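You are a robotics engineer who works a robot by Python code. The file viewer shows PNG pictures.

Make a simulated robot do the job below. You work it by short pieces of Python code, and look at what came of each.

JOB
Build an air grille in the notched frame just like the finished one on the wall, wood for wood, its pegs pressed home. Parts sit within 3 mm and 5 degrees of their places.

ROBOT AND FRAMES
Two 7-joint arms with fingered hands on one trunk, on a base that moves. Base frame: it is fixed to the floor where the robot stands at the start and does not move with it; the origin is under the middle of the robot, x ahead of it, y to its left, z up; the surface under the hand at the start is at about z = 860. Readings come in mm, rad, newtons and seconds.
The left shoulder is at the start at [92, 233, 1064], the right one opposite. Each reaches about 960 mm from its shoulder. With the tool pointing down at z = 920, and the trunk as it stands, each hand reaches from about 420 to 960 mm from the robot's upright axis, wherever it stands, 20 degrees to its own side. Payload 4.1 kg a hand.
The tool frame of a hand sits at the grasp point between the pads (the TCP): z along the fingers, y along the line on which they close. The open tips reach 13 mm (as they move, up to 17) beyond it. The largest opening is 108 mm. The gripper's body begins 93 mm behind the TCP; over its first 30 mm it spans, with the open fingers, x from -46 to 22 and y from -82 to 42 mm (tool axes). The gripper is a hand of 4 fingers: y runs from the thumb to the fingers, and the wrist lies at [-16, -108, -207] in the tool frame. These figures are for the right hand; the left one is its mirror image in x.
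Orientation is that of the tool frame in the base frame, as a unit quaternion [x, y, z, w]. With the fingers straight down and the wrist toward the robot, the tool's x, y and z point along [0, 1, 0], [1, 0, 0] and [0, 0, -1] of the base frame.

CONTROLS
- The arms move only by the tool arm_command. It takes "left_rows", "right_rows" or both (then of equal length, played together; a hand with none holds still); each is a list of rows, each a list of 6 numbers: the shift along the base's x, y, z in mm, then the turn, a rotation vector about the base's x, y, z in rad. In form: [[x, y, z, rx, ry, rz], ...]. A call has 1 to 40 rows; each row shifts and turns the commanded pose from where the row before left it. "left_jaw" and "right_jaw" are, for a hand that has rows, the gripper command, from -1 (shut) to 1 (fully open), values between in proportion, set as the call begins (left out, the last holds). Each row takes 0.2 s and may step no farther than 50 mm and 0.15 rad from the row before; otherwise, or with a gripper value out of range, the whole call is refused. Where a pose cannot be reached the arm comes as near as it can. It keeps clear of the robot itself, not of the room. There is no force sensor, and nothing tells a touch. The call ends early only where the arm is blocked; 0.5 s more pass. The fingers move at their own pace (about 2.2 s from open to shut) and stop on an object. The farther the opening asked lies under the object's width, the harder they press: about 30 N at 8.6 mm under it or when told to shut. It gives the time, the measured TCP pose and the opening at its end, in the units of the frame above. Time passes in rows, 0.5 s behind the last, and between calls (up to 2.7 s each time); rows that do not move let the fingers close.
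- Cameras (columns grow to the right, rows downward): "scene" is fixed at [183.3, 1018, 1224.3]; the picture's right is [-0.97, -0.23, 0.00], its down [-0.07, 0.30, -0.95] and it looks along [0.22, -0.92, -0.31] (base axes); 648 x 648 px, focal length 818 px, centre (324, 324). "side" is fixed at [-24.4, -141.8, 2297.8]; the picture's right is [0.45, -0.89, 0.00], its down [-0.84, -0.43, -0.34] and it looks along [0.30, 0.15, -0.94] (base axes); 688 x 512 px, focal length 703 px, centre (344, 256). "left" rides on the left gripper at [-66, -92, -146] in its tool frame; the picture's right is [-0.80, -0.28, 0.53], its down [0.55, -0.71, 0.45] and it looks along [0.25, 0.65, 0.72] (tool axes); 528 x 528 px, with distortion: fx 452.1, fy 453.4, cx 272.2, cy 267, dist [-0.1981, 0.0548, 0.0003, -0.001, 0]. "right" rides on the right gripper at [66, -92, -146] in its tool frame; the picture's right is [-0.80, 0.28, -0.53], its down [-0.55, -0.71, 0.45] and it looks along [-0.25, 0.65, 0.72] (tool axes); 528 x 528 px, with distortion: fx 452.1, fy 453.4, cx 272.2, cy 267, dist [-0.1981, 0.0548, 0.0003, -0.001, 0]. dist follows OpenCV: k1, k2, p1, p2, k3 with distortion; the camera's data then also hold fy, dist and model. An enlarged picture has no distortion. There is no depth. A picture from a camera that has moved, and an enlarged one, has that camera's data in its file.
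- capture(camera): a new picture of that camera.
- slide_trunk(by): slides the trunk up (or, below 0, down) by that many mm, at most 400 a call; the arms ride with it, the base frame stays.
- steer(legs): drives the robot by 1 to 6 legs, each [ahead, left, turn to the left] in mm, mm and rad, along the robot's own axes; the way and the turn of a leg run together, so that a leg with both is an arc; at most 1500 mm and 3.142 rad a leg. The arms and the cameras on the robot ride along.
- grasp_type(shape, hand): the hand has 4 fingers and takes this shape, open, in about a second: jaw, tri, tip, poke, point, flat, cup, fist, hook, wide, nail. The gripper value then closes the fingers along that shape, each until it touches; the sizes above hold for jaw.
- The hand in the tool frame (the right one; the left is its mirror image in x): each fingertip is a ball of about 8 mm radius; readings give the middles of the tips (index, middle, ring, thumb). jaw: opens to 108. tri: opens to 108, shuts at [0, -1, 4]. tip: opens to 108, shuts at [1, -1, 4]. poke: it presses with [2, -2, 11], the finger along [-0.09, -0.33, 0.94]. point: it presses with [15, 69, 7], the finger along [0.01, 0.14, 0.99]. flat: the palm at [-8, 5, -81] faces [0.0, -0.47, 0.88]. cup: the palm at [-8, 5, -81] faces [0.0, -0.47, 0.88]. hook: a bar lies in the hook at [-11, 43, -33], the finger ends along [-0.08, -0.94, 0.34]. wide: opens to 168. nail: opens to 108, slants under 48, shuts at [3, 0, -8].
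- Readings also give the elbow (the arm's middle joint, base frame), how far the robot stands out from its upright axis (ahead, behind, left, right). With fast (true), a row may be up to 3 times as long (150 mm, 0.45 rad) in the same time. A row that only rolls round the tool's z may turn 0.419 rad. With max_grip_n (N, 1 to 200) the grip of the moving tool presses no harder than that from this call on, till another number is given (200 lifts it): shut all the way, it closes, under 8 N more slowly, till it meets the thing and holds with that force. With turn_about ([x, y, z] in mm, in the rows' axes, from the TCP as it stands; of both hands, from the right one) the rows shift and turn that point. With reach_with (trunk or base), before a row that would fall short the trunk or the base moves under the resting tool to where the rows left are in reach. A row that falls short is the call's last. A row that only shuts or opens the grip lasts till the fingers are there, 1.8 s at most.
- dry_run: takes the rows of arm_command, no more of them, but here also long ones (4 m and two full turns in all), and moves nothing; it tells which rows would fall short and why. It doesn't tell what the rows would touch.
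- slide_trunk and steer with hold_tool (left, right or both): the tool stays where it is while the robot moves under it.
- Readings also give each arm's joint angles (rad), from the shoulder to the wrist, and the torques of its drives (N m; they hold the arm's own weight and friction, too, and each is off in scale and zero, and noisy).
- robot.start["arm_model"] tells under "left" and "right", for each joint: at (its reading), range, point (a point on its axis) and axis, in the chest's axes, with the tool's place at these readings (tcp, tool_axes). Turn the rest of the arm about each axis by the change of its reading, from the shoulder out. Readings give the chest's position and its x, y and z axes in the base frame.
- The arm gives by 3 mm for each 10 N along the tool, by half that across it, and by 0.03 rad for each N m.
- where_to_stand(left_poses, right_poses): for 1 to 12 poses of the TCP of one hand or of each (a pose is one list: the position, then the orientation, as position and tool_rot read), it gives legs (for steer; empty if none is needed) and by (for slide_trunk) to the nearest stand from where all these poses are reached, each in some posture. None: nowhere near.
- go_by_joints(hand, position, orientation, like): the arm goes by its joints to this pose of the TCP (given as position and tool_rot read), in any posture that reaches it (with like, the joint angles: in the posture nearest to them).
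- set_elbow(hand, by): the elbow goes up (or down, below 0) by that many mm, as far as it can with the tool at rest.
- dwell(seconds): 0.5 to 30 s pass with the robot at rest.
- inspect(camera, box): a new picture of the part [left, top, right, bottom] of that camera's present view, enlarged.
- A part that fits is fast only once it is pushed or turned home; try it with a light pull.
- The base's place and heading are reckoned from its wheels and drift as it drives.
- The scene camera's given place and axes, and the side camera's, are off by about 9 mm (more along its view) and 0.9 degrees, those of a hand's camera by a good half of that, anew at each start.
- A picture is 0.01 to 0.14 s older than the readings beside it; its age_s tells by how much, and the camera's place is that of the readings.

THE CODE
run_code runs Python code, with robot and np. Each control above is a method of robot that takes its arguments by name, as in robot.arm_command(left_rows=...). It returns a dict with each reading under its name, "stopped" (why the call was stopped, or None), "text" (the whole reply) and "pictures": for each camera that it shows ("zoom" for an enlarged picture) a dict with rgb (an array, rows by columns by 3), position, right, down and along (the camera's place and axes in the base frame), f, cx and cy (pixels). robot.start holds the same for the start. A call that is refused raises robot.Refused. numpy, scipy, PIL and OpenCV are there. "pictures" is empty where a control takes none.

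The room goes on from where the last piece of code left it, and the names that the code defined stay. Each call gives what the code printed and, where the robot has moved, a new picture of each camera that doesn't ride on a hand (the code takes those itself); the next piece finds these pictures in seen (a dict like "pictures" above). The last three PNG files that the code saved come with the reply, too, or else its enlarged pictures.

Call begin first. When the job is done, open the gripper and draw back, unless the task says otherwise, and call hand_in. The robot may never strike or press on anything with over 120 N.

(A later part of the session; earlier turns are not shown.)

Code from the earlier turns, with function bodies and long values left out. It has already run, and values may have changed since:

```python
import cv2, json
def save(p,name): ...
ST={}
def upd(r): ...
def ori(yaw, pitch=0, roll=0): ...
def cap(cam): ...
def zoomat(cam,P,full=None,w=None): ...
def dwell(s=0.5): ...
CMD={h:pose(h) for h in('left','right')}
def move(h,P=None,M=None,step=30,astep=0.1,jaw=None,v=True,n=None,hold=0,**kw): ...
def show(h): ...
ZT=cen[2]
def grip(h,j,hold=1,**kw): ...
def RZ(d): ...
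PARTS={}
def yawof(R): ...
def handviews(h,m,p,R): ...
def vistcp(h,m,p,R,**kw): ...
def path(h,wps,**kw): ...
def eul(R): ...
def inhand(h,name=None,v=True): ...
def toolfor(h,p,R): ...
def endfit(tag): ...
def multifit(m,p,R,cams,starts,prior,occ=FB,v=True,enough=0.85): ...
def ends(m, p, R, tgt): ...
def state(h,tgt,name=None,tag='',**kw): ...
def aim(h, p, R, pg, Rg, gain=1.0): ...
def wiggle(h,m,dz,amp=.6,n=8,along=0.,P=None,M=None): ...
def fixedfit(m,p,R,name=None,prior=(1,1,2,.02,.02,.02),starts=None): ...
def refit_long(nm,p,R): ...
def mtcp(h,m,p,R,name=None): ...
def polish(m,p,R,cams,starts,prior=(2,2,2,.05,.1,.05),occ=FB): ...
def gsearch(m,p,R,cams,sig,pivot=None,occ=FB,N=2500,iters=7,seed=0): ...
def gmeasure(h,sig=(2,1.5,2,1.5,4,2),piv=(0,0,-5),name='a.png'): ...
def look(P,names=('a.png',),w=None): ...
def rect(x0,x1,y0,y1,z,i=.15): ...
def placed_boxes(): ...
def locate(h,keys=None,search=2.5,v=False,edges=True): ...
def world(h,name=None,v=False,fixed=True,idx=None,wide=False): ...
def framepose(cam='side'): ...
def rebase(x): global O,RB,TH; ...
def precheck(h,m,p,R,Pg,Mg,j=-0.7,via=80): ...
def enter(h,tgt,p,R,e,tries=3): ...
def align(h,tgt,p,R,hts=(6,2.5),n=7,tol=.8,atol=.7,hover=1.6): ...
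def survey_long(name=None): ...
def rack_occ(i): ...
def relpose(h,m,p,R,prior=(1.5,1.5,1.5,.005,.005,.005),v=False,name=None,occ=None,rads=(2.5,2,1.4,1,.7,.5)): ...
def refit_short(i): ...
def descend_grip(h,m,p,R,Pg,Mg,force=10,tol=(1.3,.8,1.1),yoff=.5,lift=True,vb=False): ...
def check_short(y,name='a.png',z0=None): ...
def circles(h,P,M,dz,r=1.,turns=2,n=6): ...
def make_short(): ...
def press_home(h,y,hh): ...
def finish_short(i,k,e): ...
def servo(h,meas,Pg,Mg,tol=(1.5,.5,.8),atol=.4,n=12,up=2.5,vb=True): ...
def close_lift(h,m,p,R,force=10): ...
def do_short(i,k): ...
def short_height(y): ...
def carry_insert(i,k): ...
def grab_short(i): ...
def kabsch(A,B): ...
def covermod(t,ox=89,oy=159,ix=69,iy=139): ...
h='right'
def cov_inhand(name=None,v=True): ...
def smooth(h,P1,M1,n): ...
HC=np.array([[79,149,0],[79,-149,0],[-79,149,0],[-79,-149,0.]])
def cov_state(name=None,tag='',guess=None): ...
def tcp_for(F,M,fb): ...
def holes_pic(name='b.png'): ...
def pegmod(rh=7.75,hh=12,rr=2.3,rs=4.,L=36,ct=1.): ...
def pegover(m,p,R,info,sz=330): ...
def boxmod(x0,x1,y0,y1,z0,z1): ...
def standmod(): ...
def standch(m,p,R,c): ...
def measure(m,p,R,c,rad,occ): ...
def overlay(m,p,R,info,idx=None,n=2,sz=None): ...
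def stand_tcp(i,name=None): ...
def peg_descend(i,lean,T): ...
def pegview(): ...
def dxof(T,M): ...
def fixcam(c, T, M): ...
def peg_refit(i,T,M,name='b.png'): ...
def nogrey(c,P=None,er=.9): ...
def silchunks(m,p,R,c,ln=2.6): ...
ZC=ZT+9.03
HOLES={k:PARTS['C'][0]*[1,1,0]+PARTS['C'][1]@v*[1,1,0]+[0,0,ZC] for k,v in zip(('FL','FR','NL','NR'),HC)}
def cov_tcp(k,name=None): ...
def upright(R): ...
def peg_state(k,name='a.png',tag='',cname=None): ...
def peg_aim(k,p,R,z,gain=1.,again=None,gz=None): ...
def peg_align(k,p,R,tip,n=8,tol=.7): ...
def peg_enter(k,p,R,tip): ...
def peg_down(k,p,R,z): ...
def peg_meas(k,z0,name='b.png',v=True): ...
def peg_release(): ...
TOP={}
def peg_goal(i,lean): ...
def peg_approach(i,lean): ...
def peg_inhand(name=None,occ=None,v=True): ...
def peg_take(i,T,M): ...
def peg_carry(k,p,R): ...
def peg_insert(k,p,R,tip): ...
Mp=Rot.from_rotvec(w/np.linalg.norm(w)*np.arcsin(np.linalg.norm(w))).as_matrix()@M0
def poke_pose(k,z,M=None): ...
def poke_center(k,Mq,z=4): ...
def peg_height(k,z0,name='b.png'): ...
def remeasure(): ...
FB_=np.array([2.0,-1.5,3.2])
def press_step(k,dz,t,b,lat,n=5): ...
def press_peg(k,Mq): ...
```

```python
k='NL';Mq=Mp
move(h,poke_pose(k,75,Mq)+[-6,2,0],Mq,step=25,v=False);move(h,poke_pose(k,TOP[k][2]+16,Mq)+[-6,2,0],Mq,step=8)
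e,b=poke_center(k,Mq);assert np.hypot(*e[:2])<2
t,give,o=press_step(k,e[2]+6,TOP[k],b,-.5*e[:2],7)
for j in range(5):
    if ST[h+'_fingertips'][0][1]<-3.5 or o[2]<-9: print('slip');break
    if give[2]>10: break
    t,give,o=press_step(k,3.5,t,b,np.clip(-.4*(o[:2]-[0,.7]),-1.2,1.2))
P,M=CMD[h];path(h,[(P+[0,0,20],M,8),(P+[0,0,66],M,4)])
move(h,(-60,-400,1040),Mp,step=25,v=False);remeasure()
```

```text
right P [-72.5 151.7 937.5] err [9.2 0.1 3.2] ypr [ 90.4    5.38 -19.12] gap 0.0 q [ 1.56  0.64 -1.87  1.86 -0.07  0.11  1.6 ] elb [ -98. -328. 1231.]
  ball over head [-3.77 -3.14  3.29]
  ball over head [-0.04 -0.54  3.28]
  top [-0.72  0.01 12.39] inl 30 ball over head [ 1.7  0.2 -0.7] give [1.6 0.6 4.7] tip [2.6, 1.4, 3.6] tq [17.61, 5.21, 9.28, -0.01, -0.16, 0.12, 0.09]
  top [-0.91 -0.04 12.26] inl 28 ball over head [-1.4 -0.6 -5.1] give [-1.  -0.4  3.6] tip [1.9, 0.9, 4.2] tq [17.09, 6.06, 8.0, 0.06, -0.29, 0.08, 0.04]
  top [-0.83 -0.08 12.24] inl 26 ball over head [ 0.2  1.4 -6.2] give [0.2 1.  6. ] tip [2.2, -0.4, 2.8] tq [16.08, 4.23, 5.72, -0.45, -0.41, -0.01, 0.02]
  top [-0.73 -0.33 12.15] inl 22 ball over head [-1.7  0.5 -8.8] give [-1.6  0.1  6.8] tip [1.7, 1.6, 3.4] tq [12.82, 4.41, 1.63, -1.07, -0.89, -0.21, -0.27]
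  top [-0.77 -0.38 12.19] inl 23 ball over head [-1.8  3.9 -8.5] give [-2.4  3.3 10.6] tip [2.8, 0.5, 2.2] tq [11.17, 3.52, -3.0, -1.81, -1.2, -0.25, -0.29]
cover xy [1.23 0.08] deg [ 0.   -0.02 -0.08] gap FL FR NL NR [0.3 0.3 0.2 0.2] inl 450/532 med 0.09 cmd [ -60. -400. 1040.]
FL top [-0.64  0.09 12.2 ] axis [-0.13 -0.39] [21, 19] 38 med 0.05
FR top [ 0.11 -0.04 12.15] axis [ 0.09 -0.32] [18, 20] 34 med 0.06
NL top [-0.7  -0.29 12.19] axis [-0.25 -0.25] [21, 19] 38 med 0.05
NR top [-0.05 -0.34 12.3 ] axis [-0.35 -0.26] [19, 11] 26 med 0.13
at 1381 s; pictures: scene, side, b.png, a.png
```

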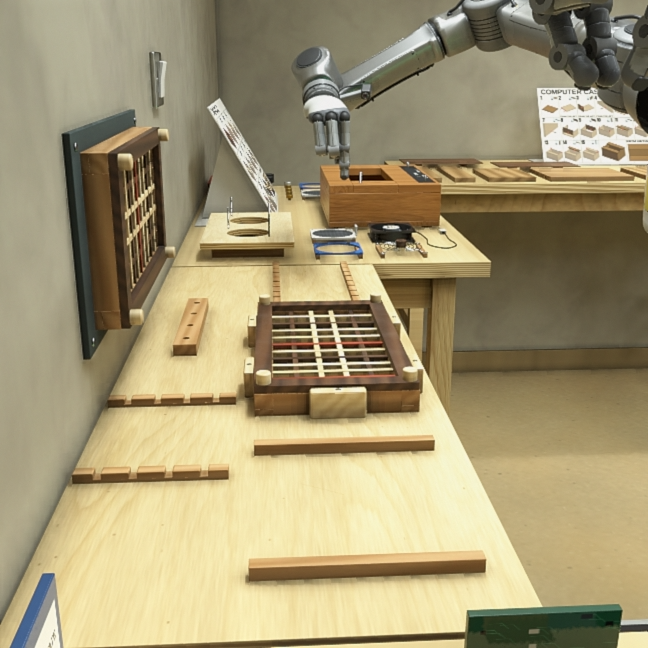

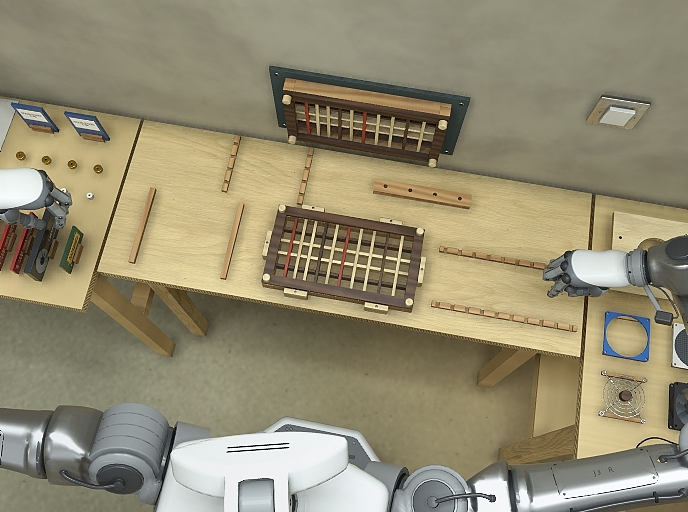

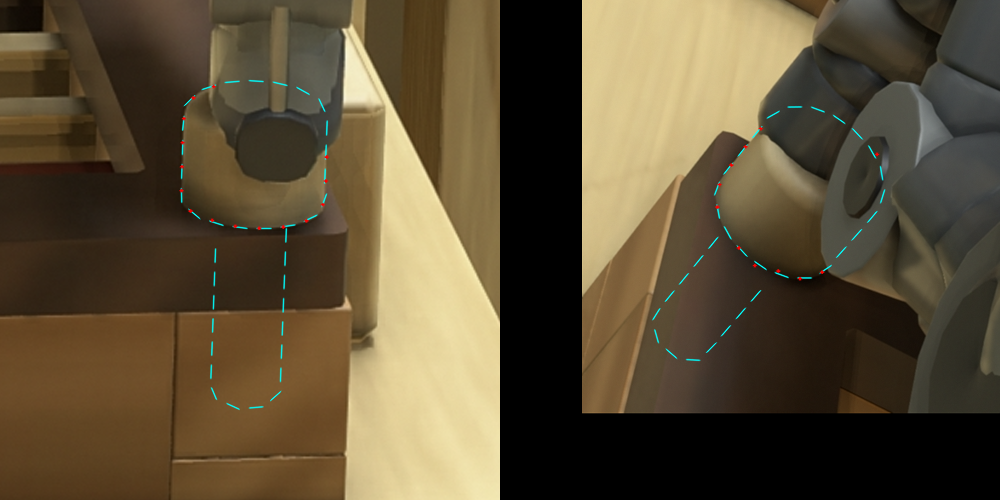

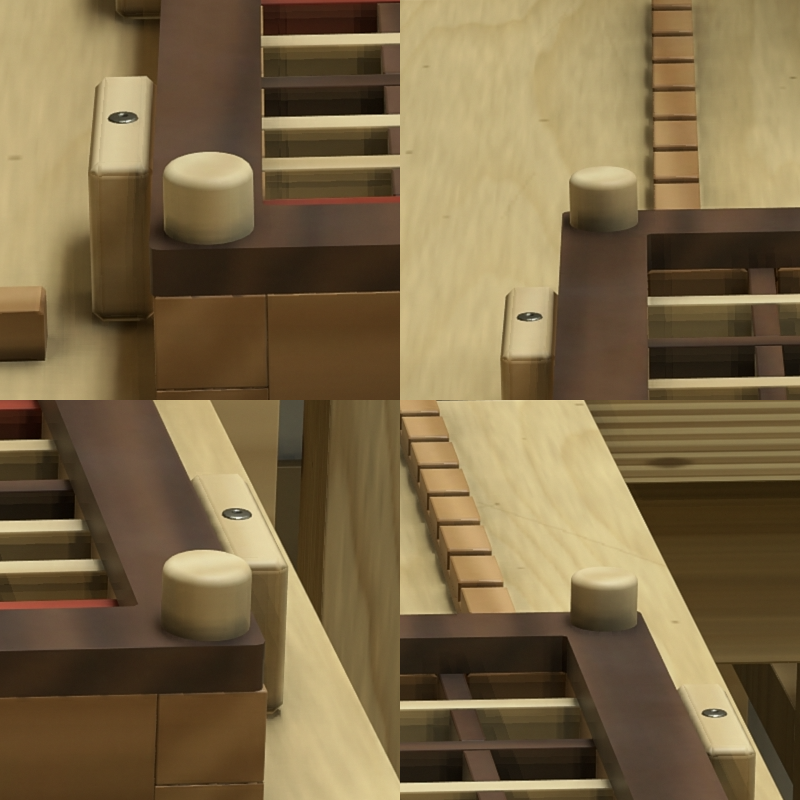

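```python
move('right',(-150,-470,1130),ori(80),step=20,v=False)
upd(robot.grasp_type(shape='jaw',hand='right'));grip('right',1,hold=2);grip('left',1,hold=2);dwell(3)
show('right');show('left');remeasure()
z1=zoomat('side',(0,0,ZT),w=190);z2=zoomat('side',(209,0,1046),w=190);save(np.hstack([z1['rgb'],z2['rgb']]),'b.png')
s0=robot.start['pictures'];ims=[]
for cam in('scene','side'):
    a=s0[cam]['rgb'];b_=cap(cam)['rgb'];d=np.abs(cv2.GaussianBlur(a,(0,0),1).astype(int)-cv2.GaussianBlur(b_,(0,0),1)).max(2);d=np.repeat(np.clip(d*4,0,255).astype(np.uint8)[...,None],3,2)
    ims.append(cv2.resize(np.hstack([a,b_,d]),(1800,int(a.shape[0]*600/a.shape[1]))))
save(np.vstack(ims),'c.png')
```

```text
right P [-140.8 -471.  1136.2] err [ 9.2 -1.   6.2] ypr [79.45  0.    0.  ] gap 105.0 q [ 1.77  1.98 -1.84  1.68 -0.65  1.42  1.65] elb [-481. -591. 1318.]
left P [-138.4  470.3 1219.5] err [ 1.6  0.9 -0.5] ypr [-60.31   0.11  -0.05] gap 105.5 q [ 2.49  2.11 -1.93  2.01  2.31 -1.49 -0.55] elb [-490.  618. 1288.]
cover xy [1.23 0.09] deg [ 0.   -0.02 -0.08] gap FL FR NL NR [0.3 0.3 0.2 0.2] inl 446/529 med 0.09 cmd [-150. -470. 1130.]
FL top [-0.65  0.09 12.2 ] axis [-0.14 -0.39] [21, 19] 38 med 0.05
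FR top [ 0.11 -0.04 12.14] axis [ 0.11 -0.27] [19, 20] 36 med 0.06
NL top [-0.71 -0.3  12.19] axis [-0.28 -0.25] [20, 19] 37 med 0.05
NR top [-0.05 -0.34 12.3 ] axis [-0.34 -0.29] [18, 11] 25 med 0.11
at 1390 s; pictures: scene, side, a.png, b.png, c.png
```

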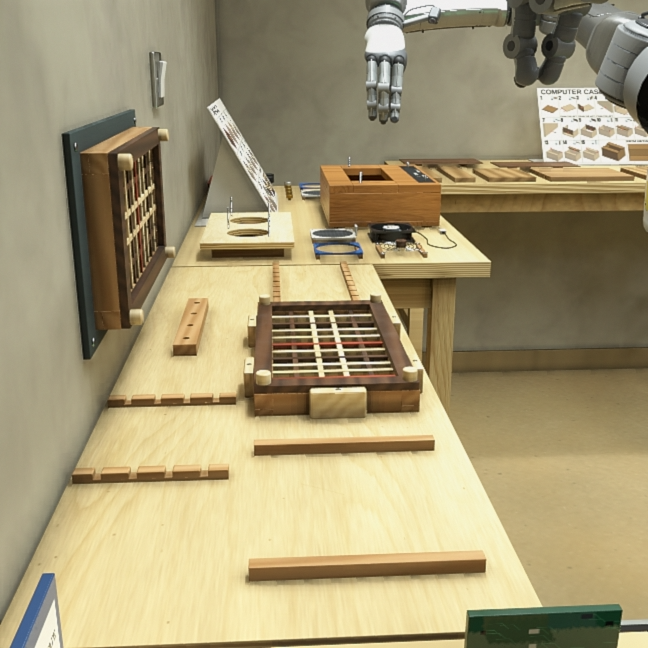

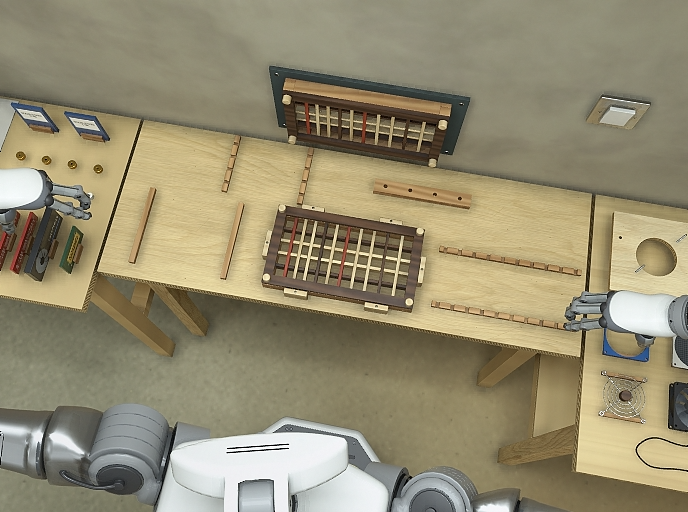

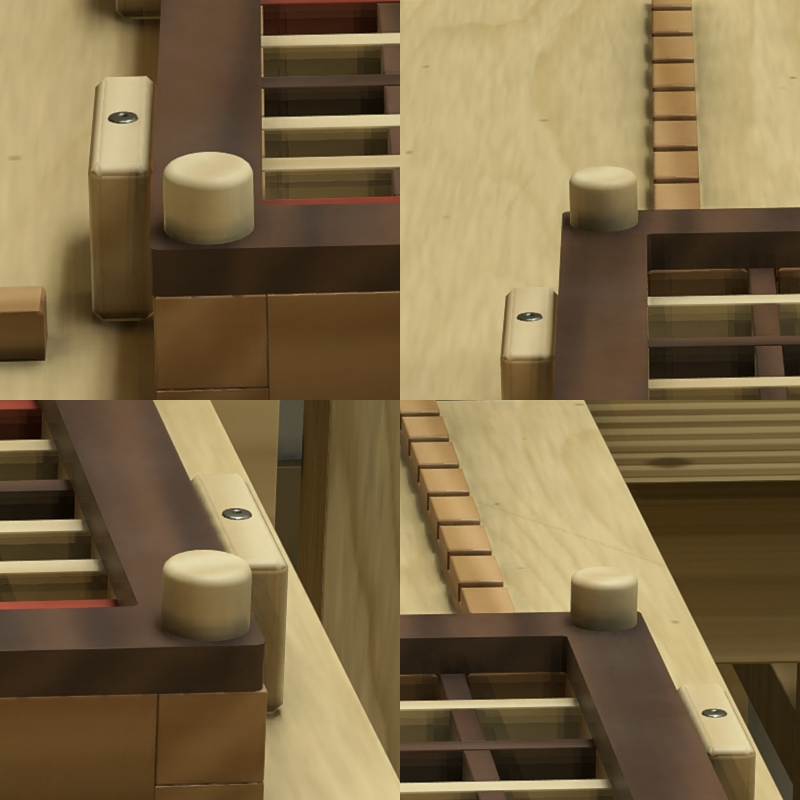

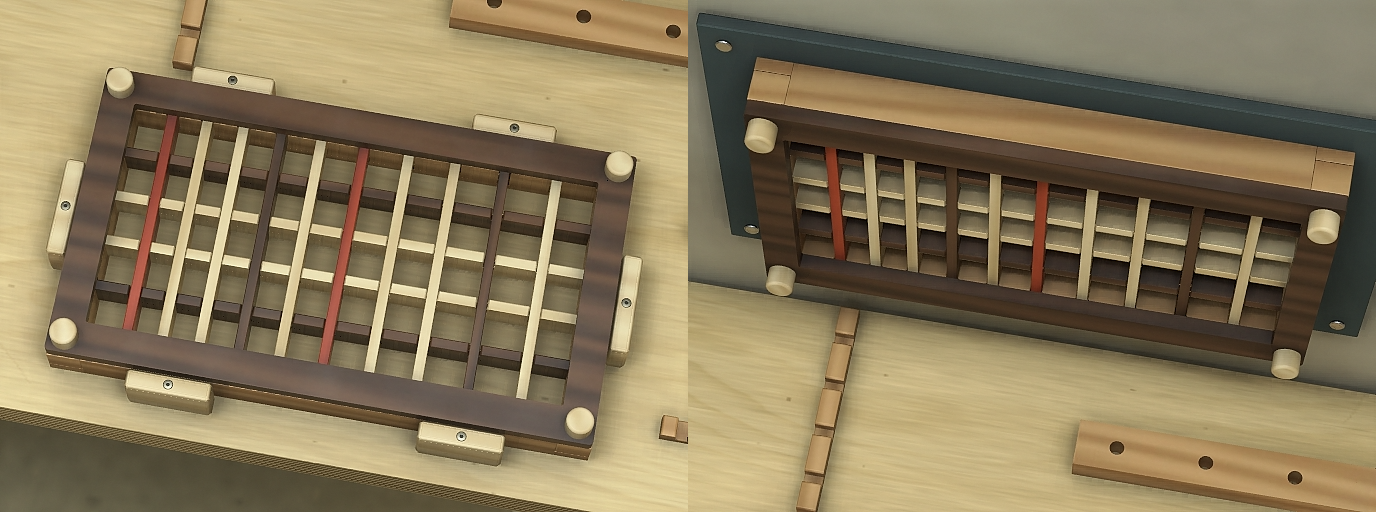

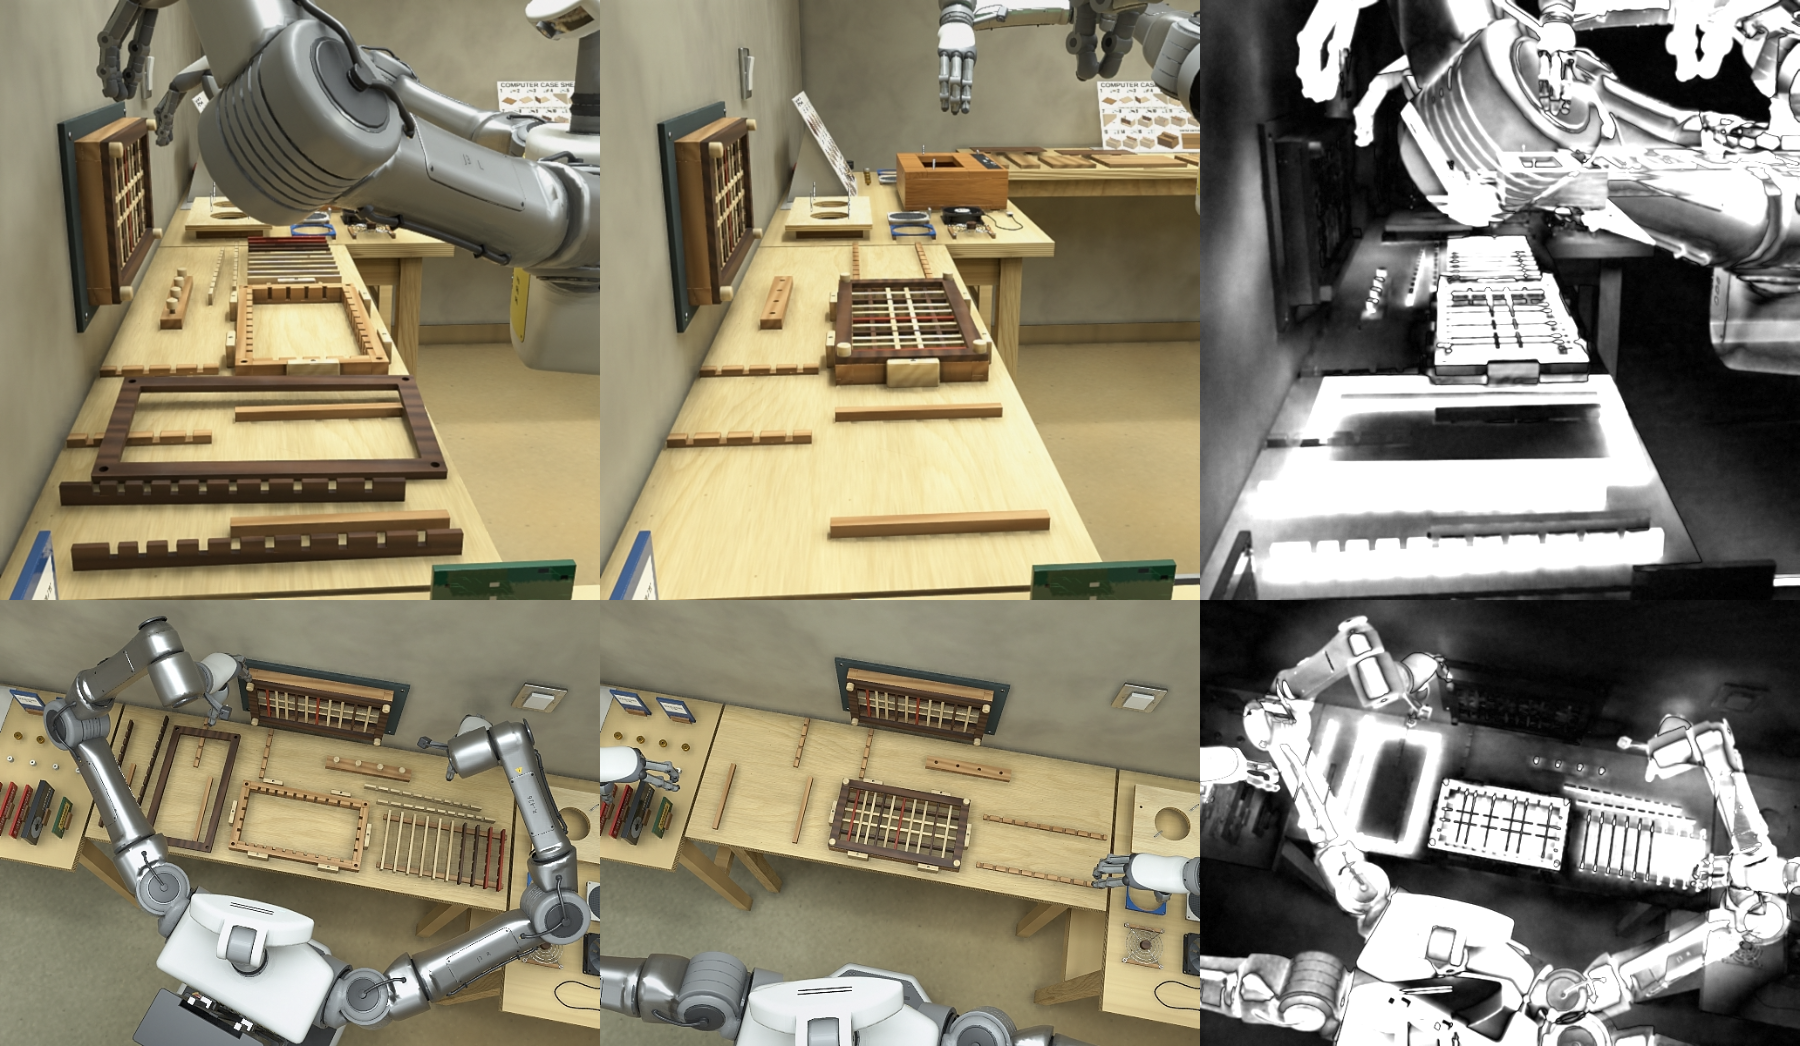

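Request:
hand_in()

```text
Handed in.
```

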